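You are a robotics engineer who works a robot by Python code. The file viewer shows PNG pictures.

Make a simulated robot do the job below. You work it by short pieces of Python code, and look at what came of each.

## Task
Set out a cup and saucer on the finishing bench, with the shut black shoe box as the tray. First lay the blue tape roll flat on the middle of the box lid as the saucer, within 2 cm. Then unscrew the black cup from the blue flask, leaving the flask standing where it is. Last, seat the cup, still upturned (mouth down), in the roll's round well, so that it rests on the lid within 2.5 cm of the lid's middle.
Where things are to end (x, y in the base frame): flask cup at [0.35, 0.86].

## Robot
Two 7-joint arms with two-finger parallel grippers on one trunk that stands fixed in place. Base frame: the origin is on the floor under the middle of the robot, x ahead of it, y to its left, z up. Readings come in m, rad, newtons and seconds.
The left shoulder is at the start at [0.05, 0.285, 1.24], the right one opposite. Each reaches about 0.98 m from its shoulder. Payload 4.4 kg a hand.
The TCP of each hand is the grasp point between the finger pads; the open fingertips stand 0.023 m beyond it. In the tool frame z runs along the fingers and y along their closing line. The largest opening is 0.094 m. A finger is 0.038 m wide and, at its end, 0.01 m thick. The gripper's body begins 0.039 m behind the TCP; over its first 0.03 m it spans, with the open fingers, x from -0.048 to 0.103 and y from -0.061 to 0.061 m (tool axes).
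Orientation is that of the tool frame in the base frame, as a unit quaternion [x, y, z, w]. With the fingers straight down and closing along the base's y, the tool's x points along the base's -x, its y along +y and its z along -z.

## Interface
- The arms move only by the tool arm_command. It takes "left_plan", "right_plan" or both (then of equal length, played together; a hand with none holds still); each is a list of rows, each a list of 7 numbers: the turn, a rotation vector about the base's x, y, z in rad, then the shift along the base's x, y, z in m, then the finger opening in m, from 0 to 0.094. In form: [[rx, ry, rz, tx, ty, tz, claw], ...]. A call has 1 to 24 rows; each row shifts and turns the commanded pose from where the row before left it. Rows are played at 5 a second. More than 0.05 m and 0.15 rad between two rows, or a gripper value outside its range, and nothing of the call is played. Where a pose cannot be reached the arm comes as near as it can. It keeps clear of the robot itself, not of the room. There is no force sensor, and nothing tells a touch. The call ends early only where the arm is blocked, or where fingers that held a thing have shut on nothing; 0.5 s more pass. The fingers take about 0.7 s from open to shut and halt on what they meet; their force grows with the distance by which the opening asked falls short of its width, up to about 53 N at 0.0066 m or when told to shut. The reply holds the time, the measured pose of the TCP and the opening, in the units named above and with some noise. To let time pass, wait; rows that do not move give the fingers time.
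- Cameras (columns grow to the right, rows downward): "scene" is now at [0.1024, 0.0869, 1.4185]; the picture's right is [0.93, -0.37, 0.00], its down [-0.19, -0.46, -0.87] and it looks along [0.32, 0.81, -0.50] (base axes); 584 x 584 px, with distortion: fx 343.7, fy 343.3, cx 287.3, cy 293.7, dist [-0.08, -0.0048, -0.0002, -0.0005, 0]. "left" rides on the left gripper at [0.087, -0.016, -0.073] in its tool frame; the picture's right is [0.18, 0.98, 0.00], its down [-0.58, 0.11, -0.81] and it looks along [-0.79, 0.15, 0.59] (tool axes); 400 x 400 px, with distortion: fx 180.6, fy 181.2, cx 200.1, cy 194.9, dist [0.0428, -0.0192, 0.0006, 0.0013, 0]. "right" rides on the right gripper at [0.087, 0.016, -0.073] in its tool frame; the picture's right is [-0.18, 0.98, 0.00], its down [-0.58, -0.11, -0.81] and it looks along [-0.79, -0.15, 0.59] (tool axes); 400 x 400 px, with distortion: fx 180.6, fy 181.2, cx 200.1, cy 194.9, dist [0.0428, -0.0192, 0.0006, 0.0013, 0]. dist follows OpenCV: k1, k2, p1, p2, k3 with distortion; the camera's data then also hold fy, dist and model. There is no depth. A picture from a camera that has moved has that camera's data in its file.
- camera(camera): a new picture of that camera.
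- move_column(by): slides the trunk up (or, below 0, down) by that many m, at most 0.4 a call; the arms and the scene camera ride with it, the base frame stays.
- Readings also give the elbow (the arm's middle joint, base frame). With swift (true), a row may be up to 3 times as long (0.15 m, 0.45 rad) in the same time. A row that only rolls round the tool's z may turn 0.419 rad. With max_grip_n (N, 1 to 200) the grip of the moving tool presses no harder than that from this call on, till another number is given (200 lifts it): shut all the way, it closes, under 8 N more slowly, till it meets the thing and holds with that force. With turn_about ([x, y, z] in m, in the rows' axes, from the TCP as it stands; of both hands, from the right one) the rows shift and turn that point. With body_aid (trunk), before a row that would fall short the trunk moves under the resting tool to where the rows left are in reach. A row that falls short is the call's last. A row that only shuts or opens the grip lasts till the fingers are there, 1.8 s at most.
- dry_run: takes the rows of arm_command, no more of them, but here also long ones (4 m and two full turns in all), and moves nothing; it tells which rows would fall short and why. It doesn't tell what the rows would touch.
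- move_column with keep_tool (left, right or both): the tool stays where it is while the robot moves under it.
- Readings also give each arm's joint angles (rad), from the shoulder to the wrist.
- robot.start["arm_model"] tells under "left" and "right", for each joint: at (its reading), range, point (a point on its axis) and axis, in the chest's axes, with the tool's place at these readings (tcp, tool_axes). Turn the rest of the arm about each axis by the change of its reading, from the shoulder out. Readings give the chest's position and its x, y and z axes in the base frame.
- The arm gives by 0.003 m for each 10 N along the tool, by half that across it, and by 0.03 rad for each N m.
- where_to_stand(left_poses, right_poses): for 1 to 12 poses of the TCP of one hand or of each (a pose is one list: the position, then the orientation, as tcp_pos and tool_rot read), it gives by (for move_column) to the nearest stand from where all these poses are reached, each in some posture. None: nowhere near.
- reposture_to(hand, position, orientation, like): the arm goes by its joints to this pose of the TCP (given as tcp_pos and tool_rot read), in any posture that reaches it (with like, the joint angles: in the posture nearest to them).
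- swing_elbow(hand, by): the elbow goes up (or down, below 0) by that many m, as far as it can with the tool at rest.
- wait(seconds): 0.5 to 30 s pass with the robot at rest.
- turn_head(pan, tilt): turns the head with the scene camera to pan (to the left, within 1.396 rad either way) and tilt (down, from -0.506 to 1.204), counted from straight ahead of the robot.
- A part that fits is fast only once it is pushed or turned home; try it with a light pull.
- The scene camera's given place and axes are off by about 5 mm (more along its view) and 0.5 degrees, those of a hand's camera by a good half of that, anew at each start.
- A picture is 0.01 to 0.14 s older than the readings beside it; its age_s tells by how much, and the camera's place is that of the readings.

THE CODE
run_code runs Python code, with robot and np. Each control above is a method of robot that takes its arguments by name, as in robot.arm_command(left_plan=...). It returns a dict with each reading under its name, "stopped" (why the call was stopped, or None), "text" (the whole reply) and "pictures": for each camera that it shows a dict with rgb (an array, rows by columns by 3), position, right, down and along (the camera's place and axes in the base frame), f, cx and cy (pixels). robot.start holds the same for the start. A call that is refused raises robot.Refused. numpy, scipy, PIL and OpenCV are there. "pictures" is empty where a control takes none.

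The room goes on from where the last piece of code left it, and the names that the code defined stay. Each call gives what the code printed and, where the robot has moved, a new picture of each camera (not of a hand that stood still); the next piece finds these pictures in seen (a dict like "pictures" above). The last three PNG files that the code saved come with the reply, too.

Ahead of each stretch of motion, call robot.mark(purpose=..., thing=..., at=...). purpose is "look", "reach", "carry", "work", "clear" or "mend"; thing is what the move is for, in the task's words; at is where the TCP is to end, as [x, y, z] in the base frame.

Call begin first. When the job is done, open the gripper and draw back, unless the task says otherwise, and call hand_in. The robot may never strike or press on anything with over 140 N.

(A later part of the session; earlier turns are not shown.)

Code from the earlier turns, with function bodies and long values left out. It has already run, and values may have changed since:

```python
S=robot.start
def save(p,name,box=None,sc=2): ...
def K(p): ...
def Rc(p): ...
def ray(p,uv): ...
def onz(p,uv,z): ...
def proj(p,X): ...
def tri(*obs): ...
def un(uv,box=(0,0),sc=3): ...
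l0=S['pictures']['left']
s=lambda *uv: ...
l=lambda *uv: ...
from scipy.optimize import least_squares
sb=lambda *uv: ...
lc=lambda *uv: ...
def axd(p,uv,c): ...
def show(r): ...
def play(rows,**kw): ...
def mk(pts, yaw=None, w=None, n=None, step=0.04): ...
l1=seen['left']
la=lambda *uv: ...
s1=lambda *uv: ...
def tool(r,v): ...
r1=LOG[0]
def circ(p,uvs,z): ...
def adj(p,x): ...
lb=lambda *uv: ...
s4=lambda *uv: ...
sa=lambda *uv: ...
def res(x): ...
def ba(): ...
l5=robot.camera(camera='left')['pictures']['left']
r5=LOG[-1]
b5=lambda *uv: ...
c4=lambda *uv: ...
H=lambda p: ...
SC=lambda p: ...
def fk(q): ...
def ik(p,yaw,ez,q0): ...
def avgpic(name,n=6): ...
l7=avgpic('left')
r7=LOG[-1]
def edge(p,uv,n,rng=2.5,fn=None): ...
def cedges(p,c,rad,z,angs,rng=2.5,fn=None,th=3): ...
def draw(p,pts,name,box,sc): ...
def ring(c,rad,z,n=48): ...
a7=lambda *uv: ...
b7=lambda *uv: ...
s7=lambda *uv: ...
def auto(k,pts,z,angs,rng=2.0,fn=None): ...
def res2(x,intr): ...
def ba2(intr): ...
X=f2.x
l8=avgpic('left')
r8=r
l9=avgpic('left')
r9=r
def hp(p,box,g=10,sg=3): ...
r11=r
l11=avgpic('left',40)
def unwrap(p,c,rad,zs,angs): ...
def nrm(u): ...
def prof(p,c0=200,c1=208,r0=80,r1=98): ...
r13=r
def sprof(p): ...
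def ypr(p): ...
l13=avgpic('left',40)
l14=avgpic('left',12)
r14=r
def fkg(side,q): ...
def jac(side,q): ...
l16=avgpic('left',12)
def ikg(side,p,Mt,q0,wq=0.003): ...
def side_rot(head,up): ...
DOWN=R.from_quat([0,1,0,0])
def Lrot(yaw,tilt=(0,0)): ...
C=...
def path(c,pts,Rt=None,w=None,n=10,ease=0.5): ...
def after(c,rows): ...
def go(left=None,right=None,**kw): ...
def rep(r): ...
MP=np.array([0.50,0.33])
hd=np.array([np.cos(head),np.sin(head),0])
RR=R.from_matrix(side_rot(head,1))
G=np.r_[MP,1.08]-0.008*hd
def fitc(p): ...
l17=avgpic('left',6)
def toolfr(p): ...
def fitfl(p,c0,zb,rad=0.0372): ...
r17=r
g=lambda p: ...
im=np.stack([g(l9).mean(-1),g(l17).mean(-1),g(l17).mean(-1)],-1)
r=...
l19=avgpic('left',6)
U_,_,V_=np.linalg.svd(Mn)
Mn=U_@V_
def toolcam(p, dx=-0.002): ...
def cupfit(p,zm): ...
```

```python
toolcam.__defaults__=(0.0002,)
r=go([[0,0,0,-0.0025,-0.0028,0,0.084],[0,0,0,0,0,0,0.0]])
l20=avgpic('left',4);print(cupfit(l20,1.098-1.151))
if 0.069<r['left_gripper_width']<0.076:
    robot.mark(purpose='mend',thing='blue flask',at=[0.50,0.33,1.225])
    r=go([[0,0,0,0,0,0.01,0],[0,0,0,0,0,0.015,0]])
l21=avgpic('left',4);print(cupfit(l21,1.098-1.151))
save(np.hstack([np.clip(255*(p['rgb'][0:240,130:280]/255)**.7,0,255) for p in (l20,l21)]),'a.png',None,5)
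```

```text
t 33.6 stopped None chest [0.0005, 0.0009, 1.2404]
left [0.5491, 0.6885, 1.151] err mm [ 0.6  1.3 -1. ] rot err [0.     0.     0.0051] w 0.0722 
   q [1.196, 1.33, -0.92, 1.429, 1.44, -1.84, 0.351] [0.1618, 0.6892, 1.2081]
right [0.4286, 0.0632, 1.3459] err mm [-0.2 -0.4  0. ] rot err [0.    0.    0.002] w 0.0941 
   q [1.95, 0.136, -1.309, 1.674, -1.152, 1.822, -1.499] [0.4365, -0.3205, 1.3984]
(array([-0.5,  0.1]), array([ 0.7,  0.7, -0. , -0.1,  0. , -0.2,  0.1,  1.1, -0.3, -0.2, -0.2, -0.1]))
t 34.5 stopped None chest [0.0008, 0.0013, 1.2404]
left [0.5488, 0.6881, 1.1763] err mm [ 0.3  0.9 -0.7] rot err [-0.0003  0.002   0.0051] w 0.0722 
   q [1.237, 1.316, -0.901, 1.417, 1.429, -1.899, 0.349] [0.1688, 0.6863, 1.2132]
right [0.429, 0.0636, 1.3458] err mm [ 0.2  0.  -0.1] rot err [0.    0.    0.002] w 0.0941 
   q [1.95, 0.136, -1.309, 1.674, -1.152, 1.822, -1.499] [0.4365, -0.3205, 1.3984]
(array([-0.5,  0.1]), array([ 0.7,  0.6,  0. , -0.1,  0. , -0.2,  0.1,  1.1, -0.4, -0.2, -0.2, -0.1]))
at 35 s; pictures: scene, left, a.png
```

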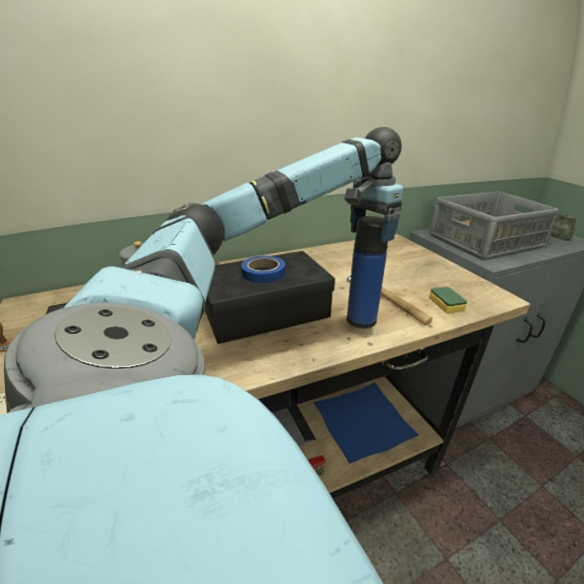

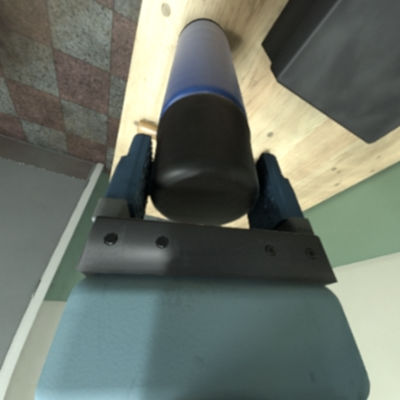

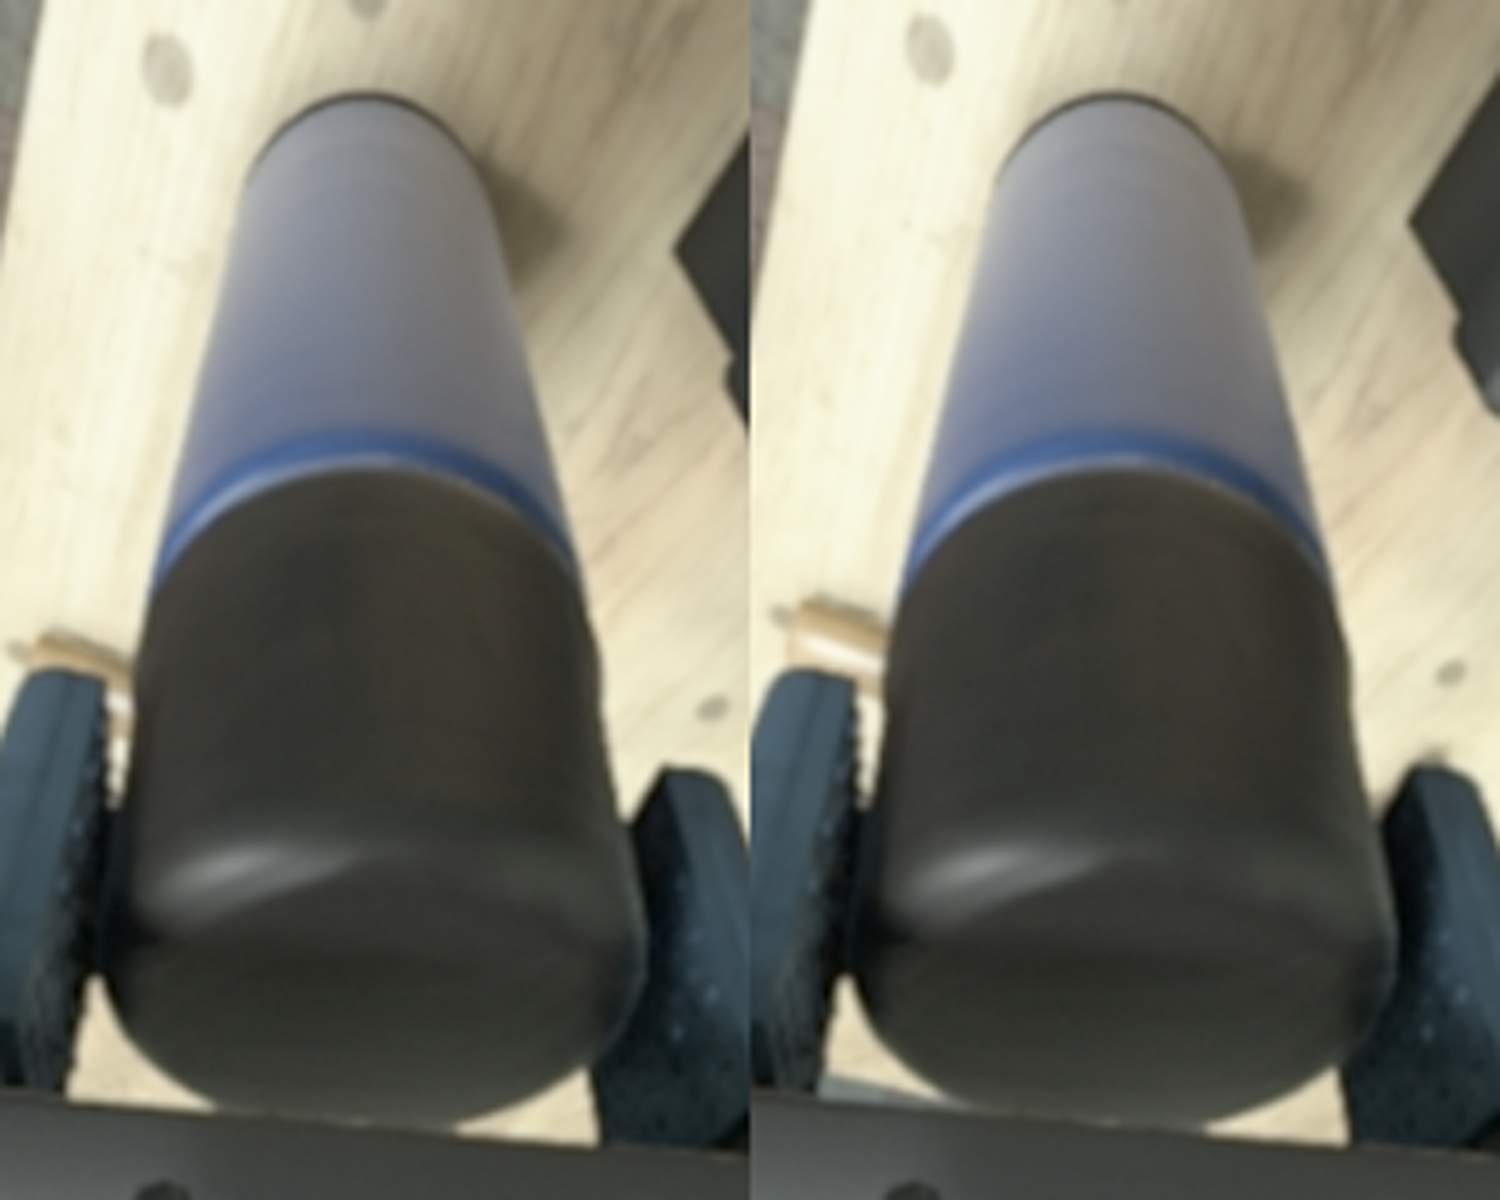

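```python
Lrows=path(C['left'],[[0.548,0.67,1.225],[0.51,0.42,1.222],[*MP,1.222]],Lrot(-0.6),n=18)
Rrows=path(C['right'],[[0.50,0.09,1.22],G-0.16*hd,G-0.08*hd],RR,n=18)
d=robot.dry_run(left_plan=Lrows,right_plan=Rrows);print(d['text'])
if d['text'].startswith('every'):
    robot.mark(purpose='carry',thing='blue flask',at=[0.50,0.33,1.222])
    r=go(Lrows,Rrows)
    r22=avgpic('right',4);sc22=avgpic('scene',20);l22=avgpic('left',4);print(cupfit(l22,1.098-1.151))
    Pm=np.r_[ring(MP,.0372,.97),ring(MP,.0372,1.08)]
    draw(r22,proj(r22,Pm),'a.png',(0,0,400,400),3)
```

```text
every row is in reach
t 38.6 stopped None chest [0.0011, 0.0006, 1.2383]
left [0.5009, 0.3301, 1.2203] err mm [ 0.9  0.1 -1.7] rot err [0.0025 0.0013 0.0033] w 0.0722 
   q [1.632, 1.042, -1.271, 2.005, 1.754, -1.881, 0.398] [0.2804, 0.6398, 1.2573]
right [0.521, 0.2442, 1.0791] err mm [ 1.  -0.1 -0.9] rot err [-0.0036  0.0046 -0.0017] w 0.0941 
   q [0.988, 0.03, -1.211, 1.424, -0.932, 0.607, -1.211] [0.405, -0.279, 1.0139]
(array([ 0.4, -0. ]), array([ 0.3, -0.2, -0.2, -0.1, -0.1, -0. ,  1.2,  1. , -0.6,  0.1, -0. , -0.1]))
at 39 s; pictures: scene, right, left, a.png
```

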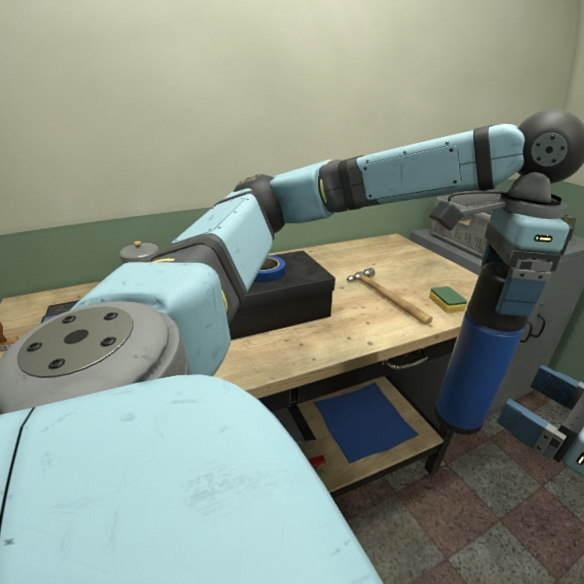

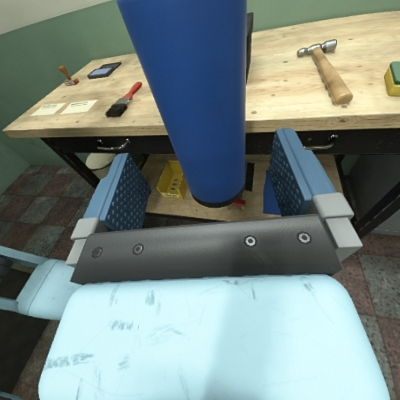

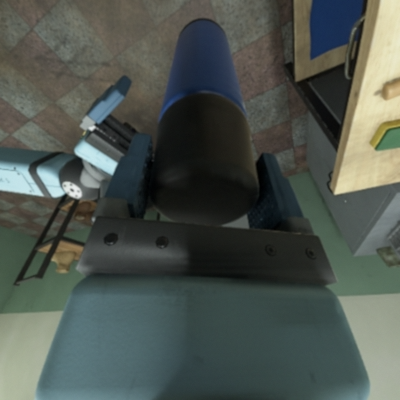

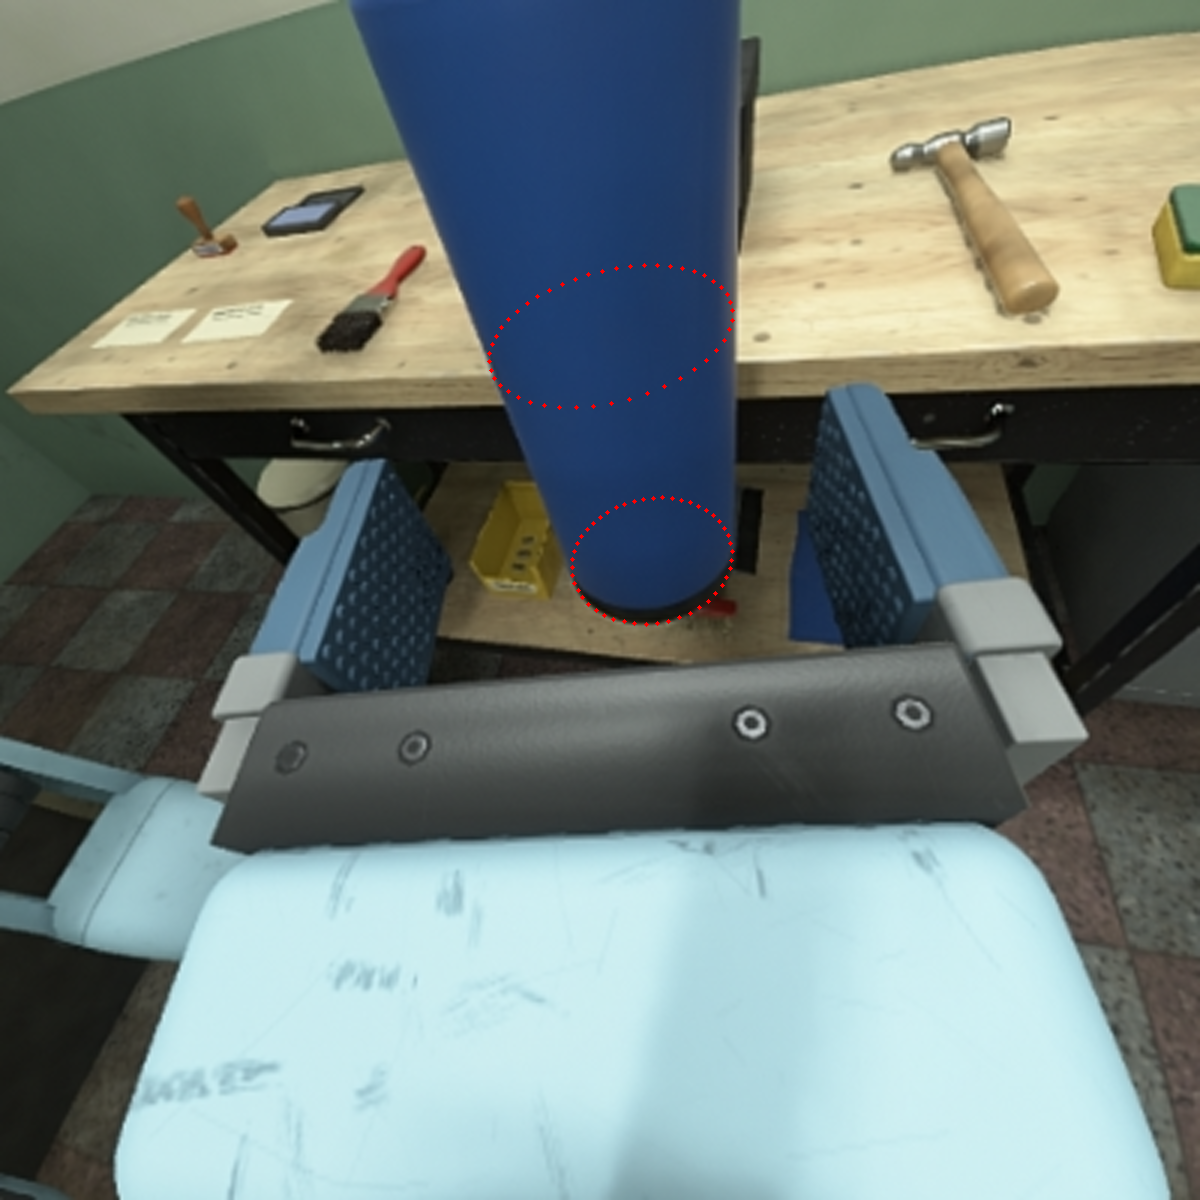

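```python
robot.mark(purpose='reach',thing='blue flask',at=[float(v) for v in G])
r=go(right=path(C['right'],[G],n=4))
if r['stopped'] is None:
    r=go(right=[[0,0,0,0,0,0,0.0]],max_grip_n=200)
r23=avgpic('right',20);sc23=avgpic('scene',20);l23=avgpic('left',8);print(cupfit(l23,1.098-1.151))
save(sc23,'a.png',(420,220,584,460),5)
save(hp(sc23,(420,300,550,450),25,1.5).mean(-1),'b.png',None,7)
save(hp(r23,(60,0,330,240),25,2.5).mean(-1),'c.png',None,4)
```

```text
t 39.8 stopped None chest [0.0012, 0.0005, 1.2382]
left [0.5011, 0.3303, 1.2203] err mm [ 1.1  0.3 -1.7] rot err [0.0025 0.0013 0.0033] w 0.0722 
   q [1.632, 1.042, -1.271, 2.005, 1.754, -1.881, 0.398] [0.2768, 0.6354, 1.2566]
right [0.5005, 0.3236, 1.0785] err mm [-1.3  1.4 -1.5] rot err [-0.0011  0.0009 -0.0037] w 0.0941 
   q [0.998, -0.14, -1.239, 1.278, -0.962, 0.565, -1.227] [0.3999, -0.2048, 1.0217]
t 41.1 stopped None chest [0.0012, 0.0007, 1.2382]
left [0.5006, 0.3306, 1.2204] err mm [ 0.6  0.6 -1.6] rot err [-0.0045  0.0056  0.0014] w 0.0722 
   q [1.63, 1.045, -1.267, 2.004, 1.759, -1.878, 0.396] [0.275, 0.64, 1.259]
right [0.5018, 0.3228, 1.0769] err mm [-0.   0.6 -3.1] rot err [-0.0022  0.0018 -0.0048] w 0.0729 
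   q [0.997, -0.14, -1.237, 1.279, -0.963, 0.565, -1.232] [0.3999, -0.2048, 1.0217]
(array([-0.4, -0.3]), array([ 0.2,  0.3,  0. , -0.5, -0.1, -0.5, -0.1,  0.1, -0.8,  0.1,  0.4,  0.1]))
at 41 s; pictures: scene, right, a.png, b.png, c.png
```

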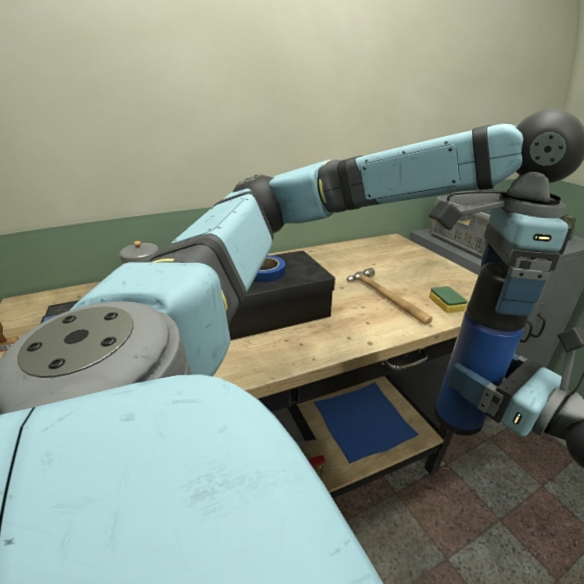

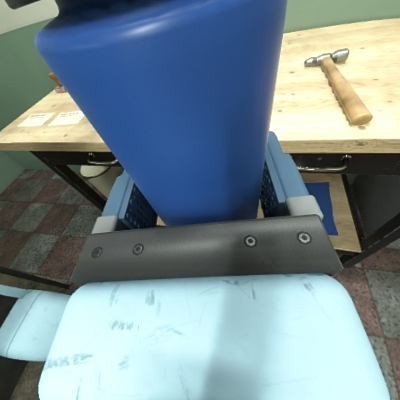

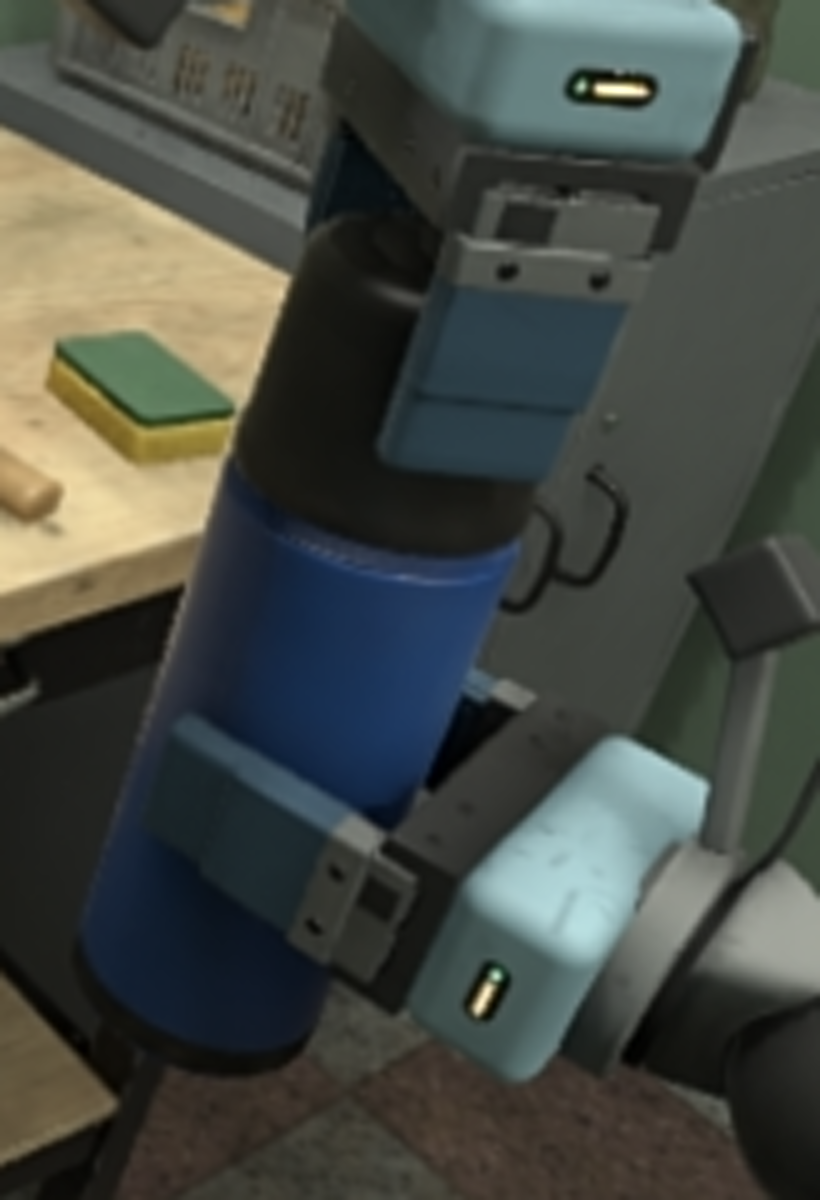

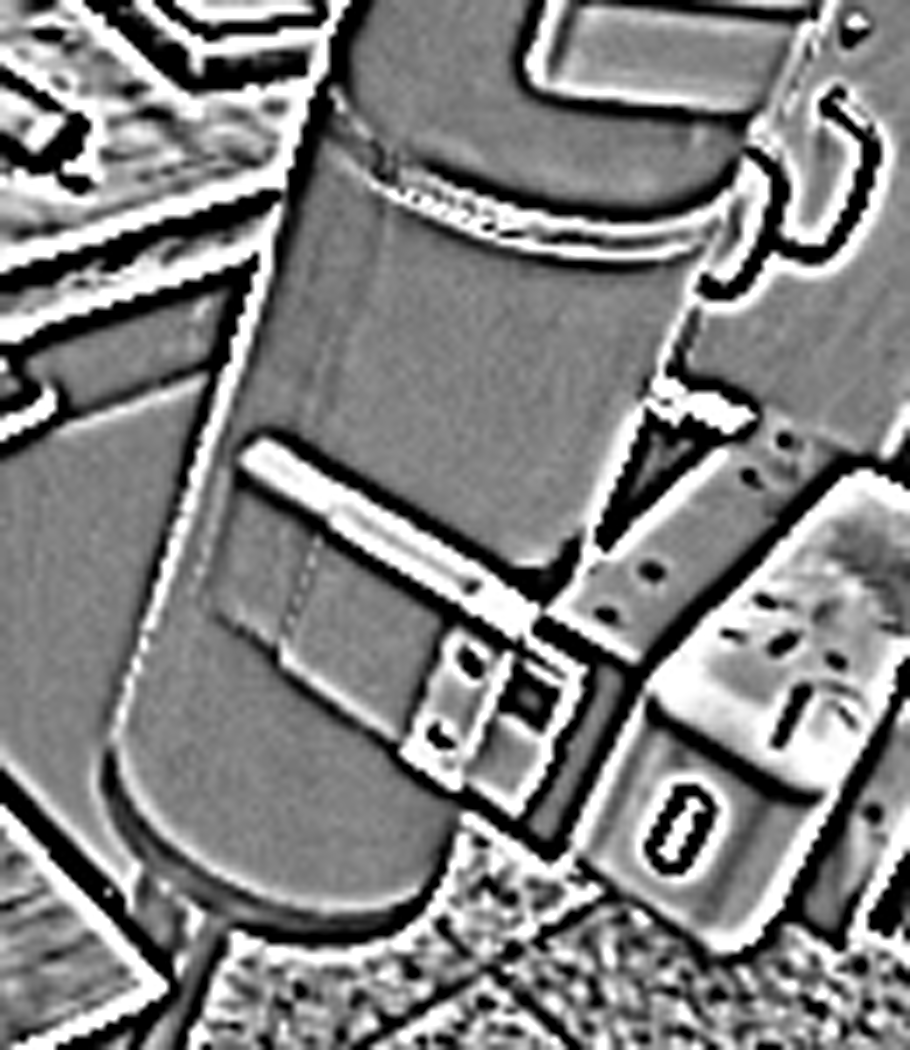

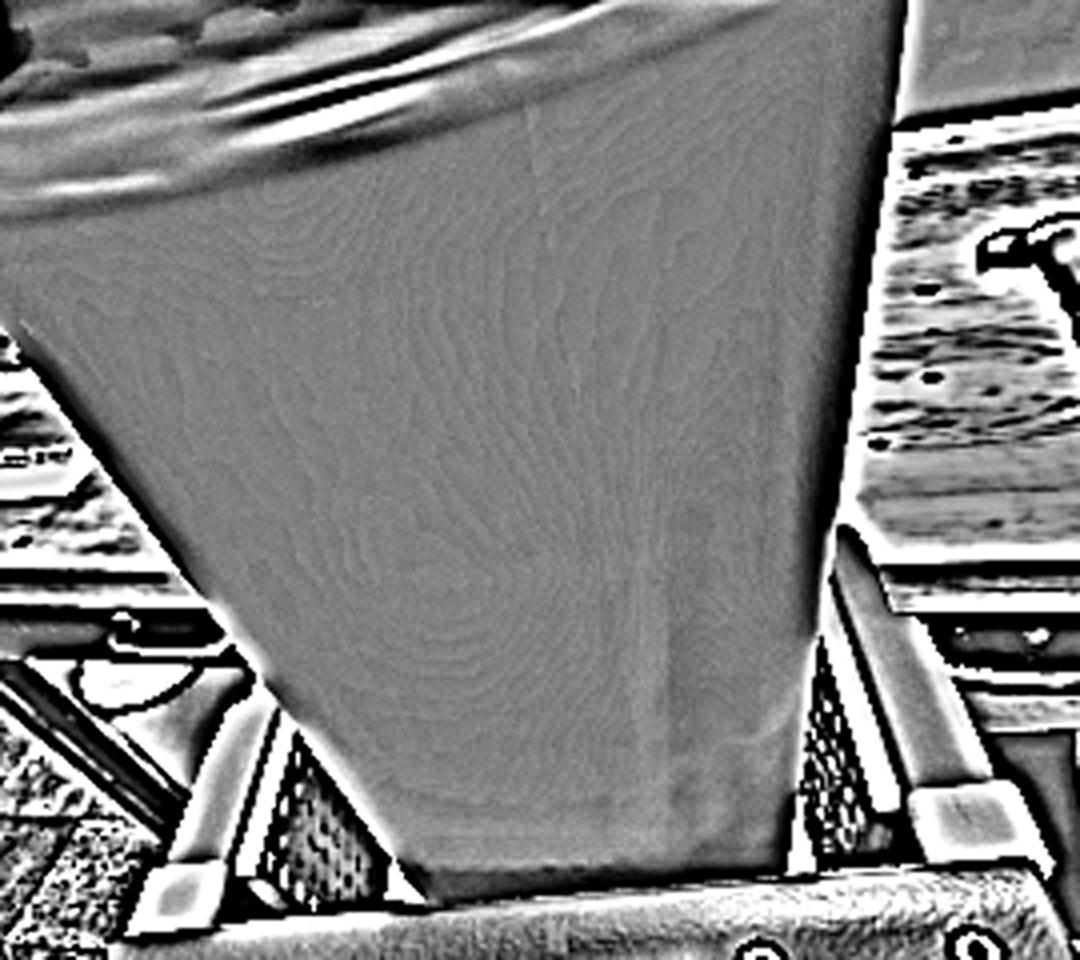

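```python
robot.mark(purpose='work',thing='black cup',at=[0.50,0.33,1.222])
r=go([[0,0,0.1,0,0,0,0]]+[[0,0,0.125,0,0,0.0001,0]]*4)
r24=avgpic('right',20);sc24=avgpic('scene',10);l24=avgpic('left',8);print(cupfit(l24,1.098-1.151))
gm=lambda p,b:np.clip(255*(np.asarray(p['rgb'],float)[b[1]:b[3],b[0]:b[2]]/255)**0.7,0,255)
save(np.vstack([gm(p,(0,0,160,60)) for p in (r23,r24)]),'a.png',None,8)
save(np.hstack([gm(p,(450,260,555,350)) for p in (sc23,sc24)]),'b.png',None,7)
save(hp(r24,(60,0,330,240),25,2.5).mean(-1),'c.png',None,4)
```

```text
t 42.5 stopped None chest [0.0012, 0.0006, 1.2382]
left [0.5008, 0.3314, 1.2221] err mm [ 0.8  1.4 -0.3] rot err [-0.006  0.008  0.   ] w 0.0722 
   q [1.639, 1.044, -1.274, 2.002, 1.766, -1.876, 0.993] [0.2771, 0.6422, 1.2584]
right [0.501, 0.3244, 1.0777] err mm [-0.8  2.2 -2.3] rot err [-0.0055  0.0044  0.0065] w 0.0724 
   q [1.0, -0.143, -1.237, 1.274, -0.96, 0.572, -1.229] [0.4018, -0.2058, 1.0229]
(array([-1.6,  0.2]), array([ 0.8, -0.7,  0.5, -0.1, -0.1,  0. ,  0.1, -0.2, -1.1,  0.3, -0.3,  0.8]))
at 42 s; pictures: scene, right, left, a.png, b.png, c.png
```

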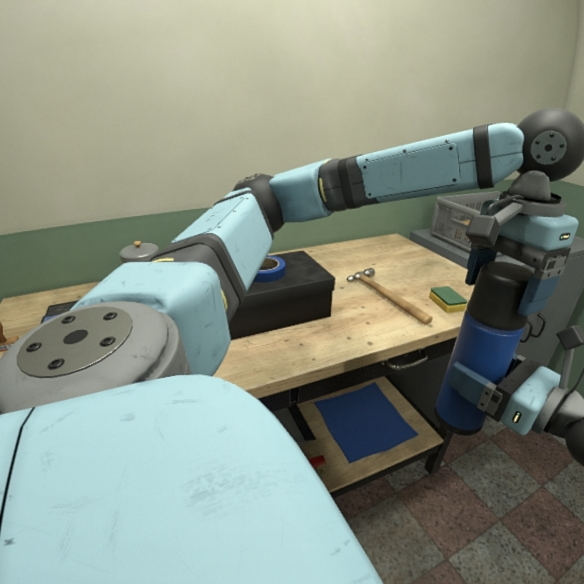

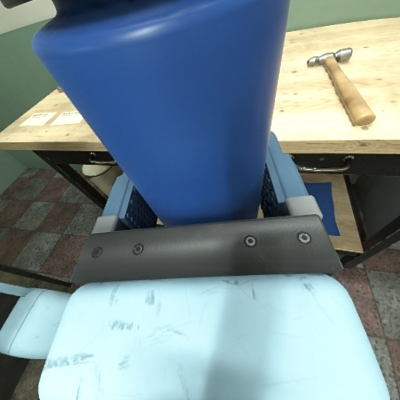

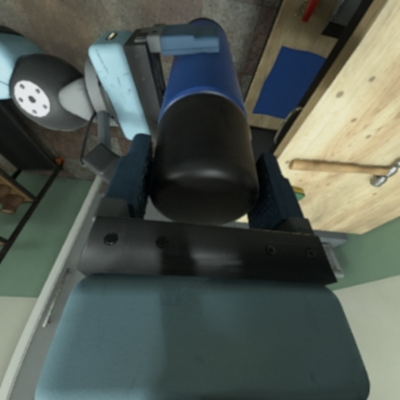

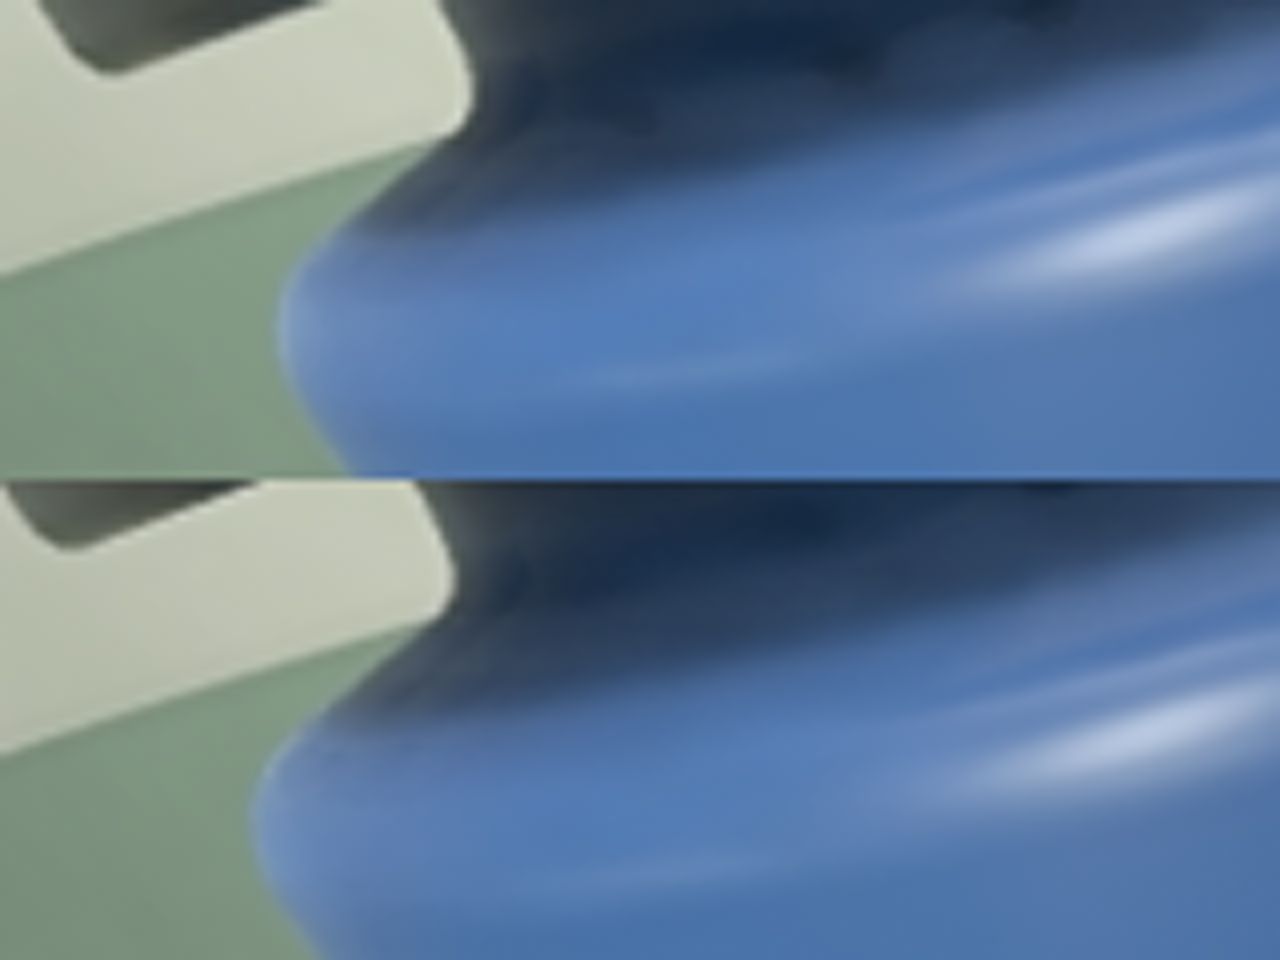

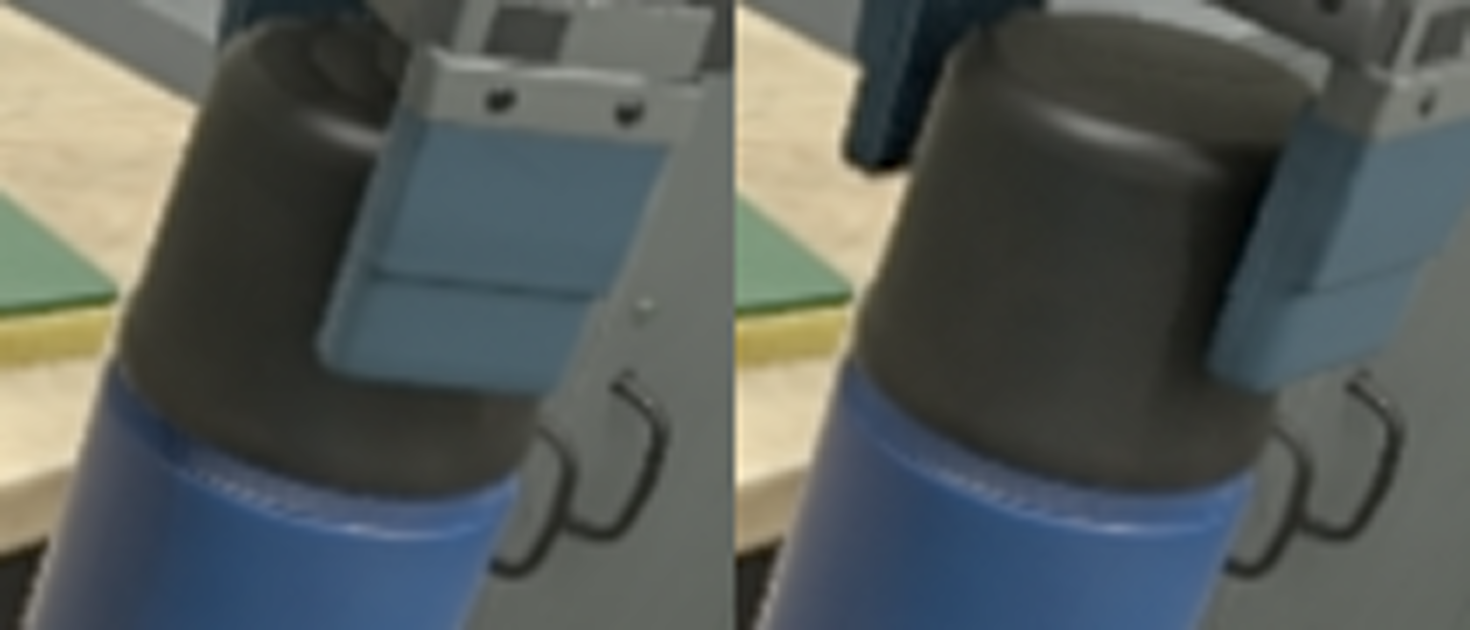

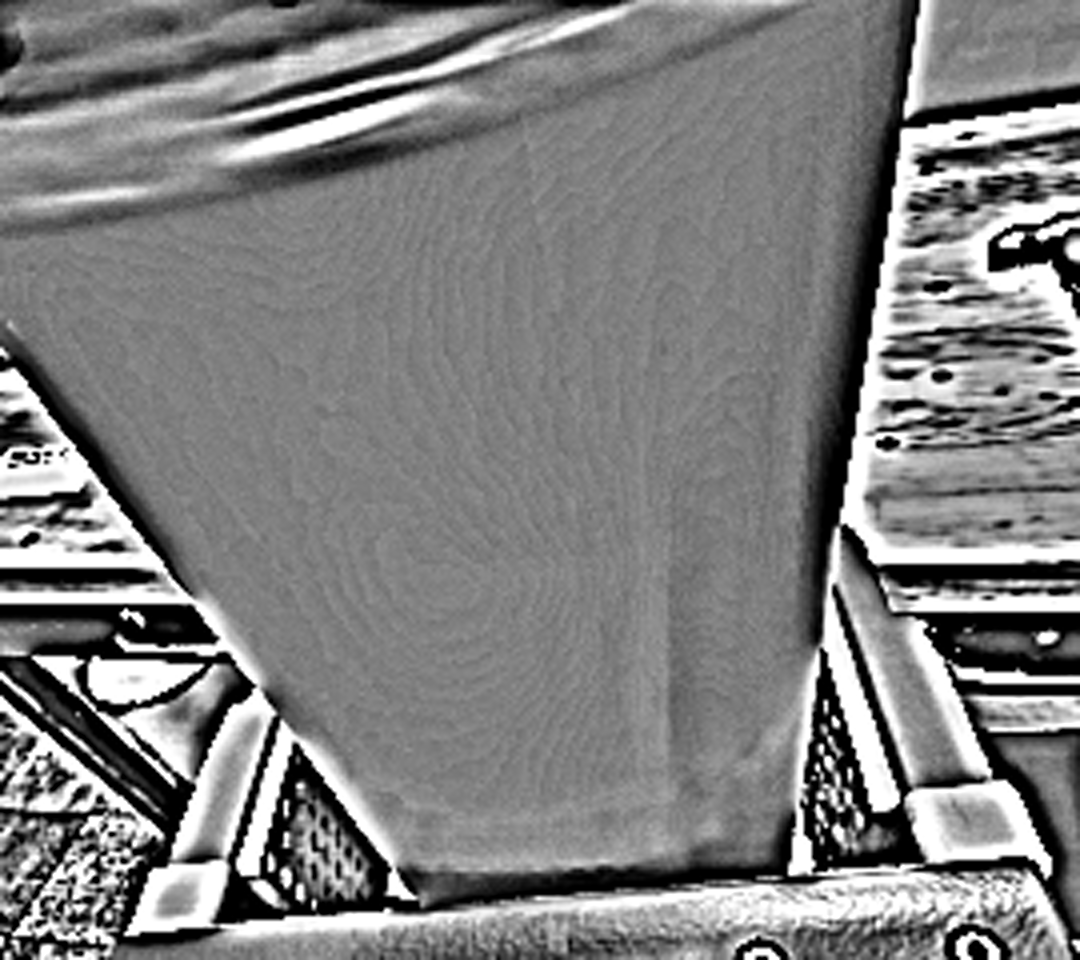

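```python
r=go([[0,0,0.14,0,0,0.0001,0]]*5)
r25=avgpic('right',10);sc25=avgpic('scene',10);l25=avgpic('left',8);print(cupfit(l25,1.098-1.151))
save(np.vstack([gm(p,(0,0,100,45)) for p in (r23,r24,r25)]),'a.png',None,10)
```

```text
t 43.8 stopped None chest [0.0002, 0.0002, 1.2393]
left [0.5008, 0.3309, 1.2225] err mm [ 0.8  0.9 -0.4] rot err [-0.0065  0.0061 -0.0021] w 0.0722 
   q [1.669, 1.047, -1.311, 2.004, 1.773, -1.859, 1.693] [0.2742, 0.6384, 1.2684]
right [0.501, 0.3244, 1.0776] err mm [-0.8  2.2 -2.4] rot err [-0.0042  0.0015  0.0034] w 0.0724 
   q [1.0, -0.143, -1.237, 1.274, -0.962, 0.572, -1.23] [0.401, -0.2081, 1.0195]
(array([-1.2, -0.5]), array([ 1.2, -0.1, -0.4, -0.4,  0.6,  1.4,  0.4,  0.6, -0.7, -0.6, -0.7,  0. ]))
at 44 s; pictures: scene, right, left, a.png
```

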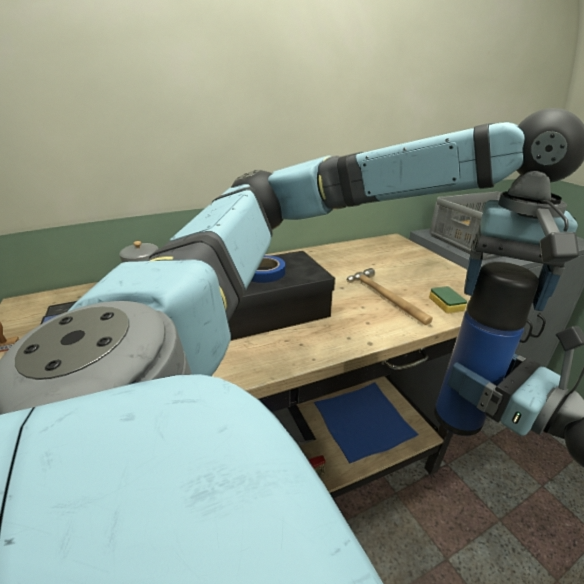

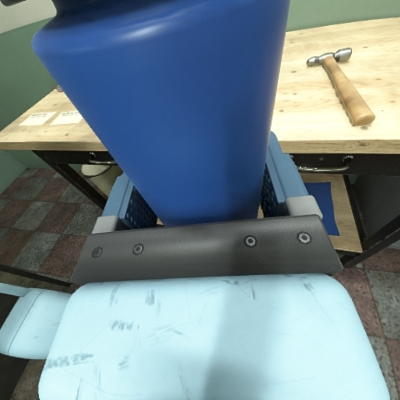

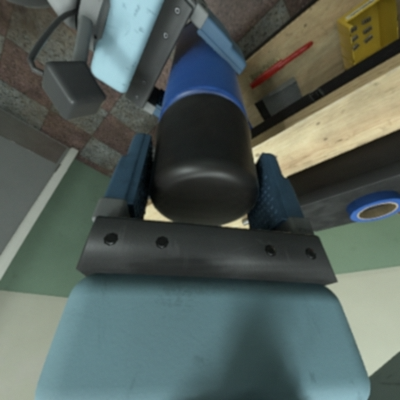

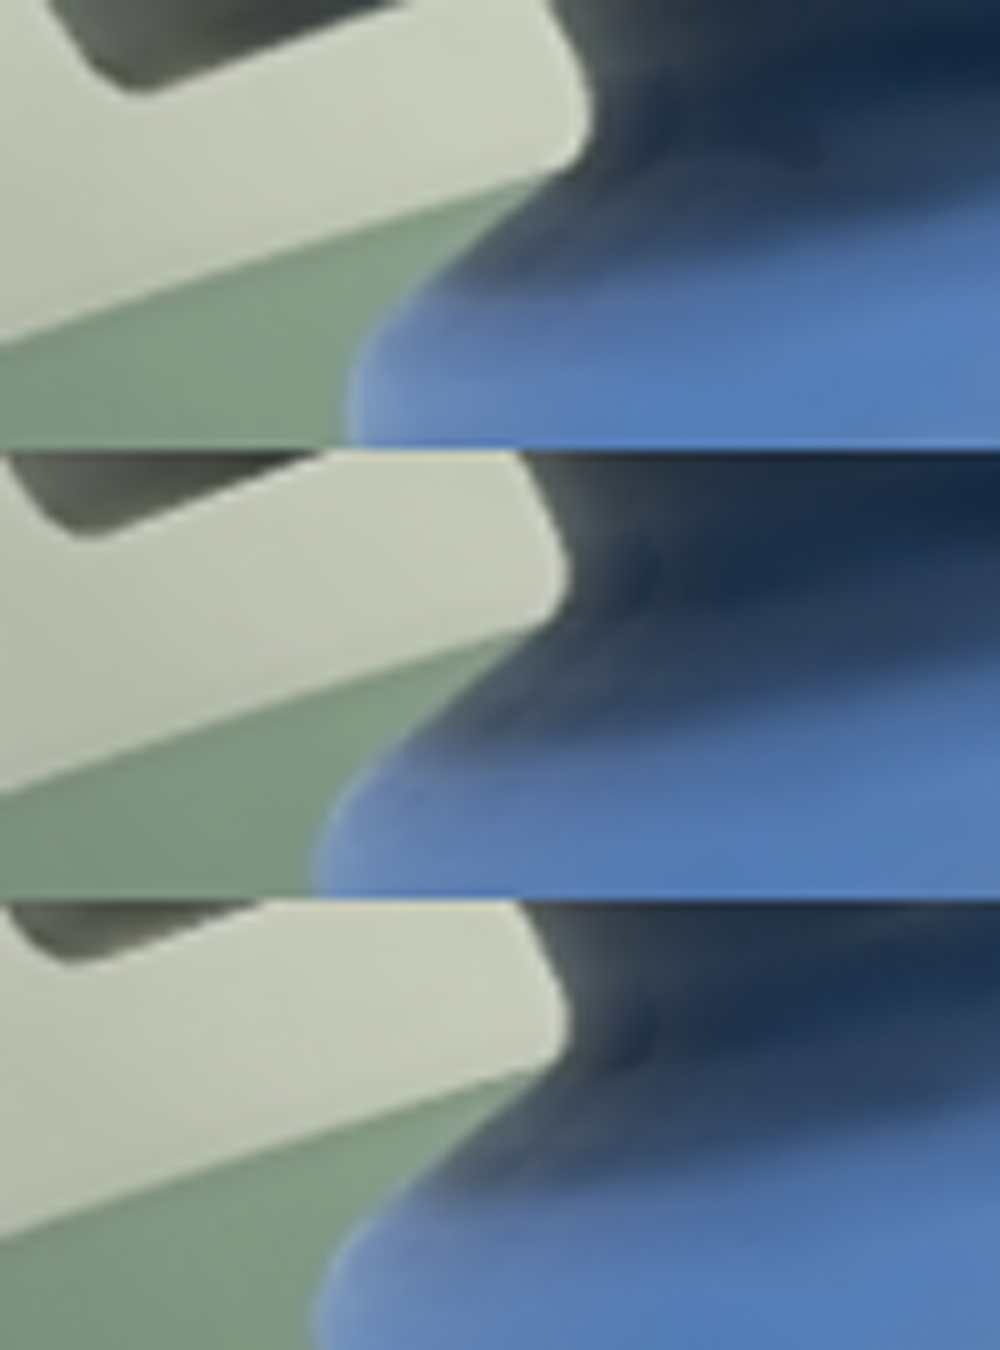

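```python
r=go([[0,0,0,0,0,0.004,0]]*2)
r26=avgpic('right',6)
save(np.vstack([gm(p,(0,0,100,45)) for p in (r25,r26)]),'a.png',None,10)
```

```text
t 44.5 stopped None chest [0.0002, 0.0001, 1.2393]
left [0.5006, 0.3304, 1.2246] err mm [ 0.6  0.4 -6.3] rot err [-0.0041  0.0113  0.0004] w 0.0722 
   q [1.674, 1.044, -1.309, 1.997, 1.778, -1.869, 1.693] [0.2759, 0.6391, 1.2674]
right [0.5016, 0.3244, 1.0831] err mm [-0.2  2.2  3.1] rot err [-0.0036  0.0046  0.0023] w 0.0724 
   q [1.005, -0.143, -1.237, 1.276, -0.96, 0.571, -1.223] [0.4034, -0.2057, 1.0211]
at 45 s; pictures: scene, right, left, a.png
```

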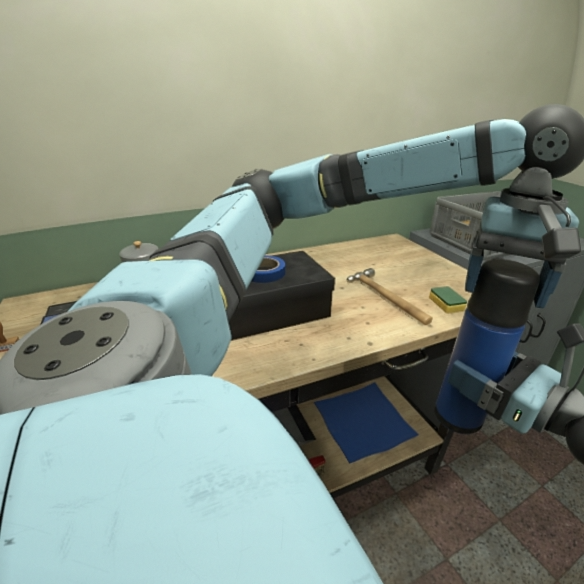

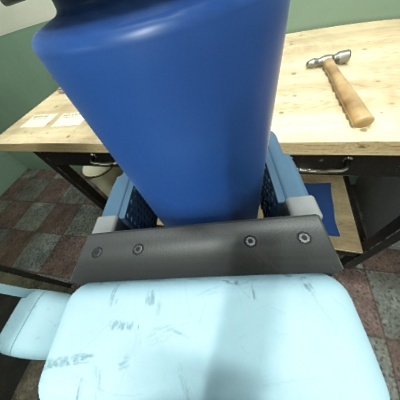

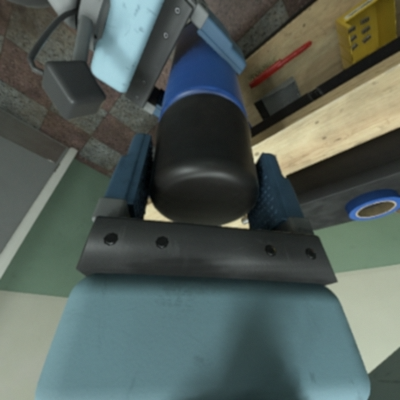

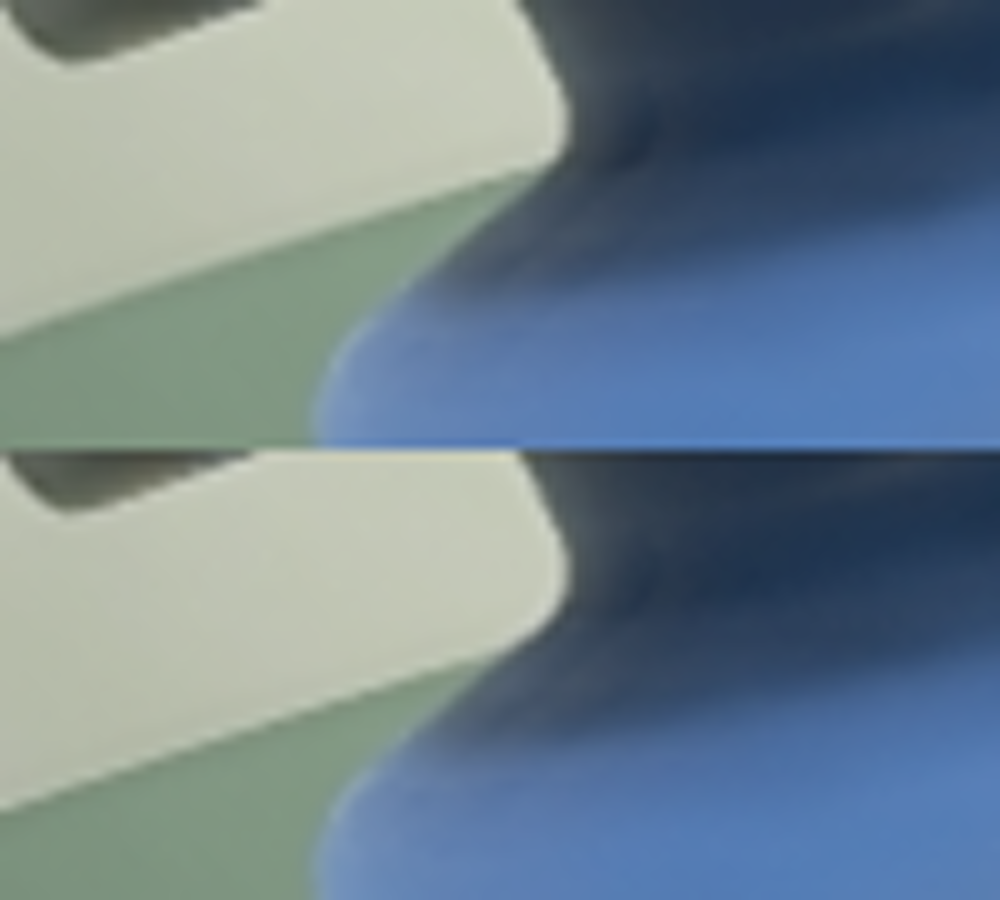

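```python
robot.mark(purpose='clear',thing='blue flask',at=[float(v) for v in G-0.12*hd])
r=go(right=[[0,0,0,0,0,0,0.094]])
r27=avgpic('right',6);l27=avgpic('left',6);print(cupfit(l27,1.098-1.151))
save(np.vstack([gm(p,(0,0,100,45)) for p in (r26,r27)]),'a.png',None,10)
save(np.hstack([gm(p,(130,0,280,240)) for p in (l21,l27)]),'b.png',None,5)
```

```text
t 45.1 stopped None chest [0.0002, -0.0001, 1.2393]
left [0.501, 0.3313, 1.2319] err mm [1.  1.3 1. ] rot err [0.0038 0.0014 0.0042] w 0.0722 
   q [1.682, 1.042, -1.306, 1.993, 1.777, -1.878, 1.693] [0.2769, 0.638, 1.2703]
right [0.5028, 0.3227, 1.0776] err mm [ 1.   0.5 -2.4] rot err [0.0018 0.0022 0.0014] w 0.094 
   q [0.991, -0.143, -1.23, 1.271, -0.958, 0.578, -1.244] [0.3987, -0.2049, 1.0178]
(array([-1.2, -0.5]), array([ 1.1, -0.1, -0.1, -0.6,  0.1,  1.4,  0.4,  0.6, -0.7, -0.3, -0.6,  0. ]))
at 45 s; pictures: scene, right, left, a.png, b.png
```

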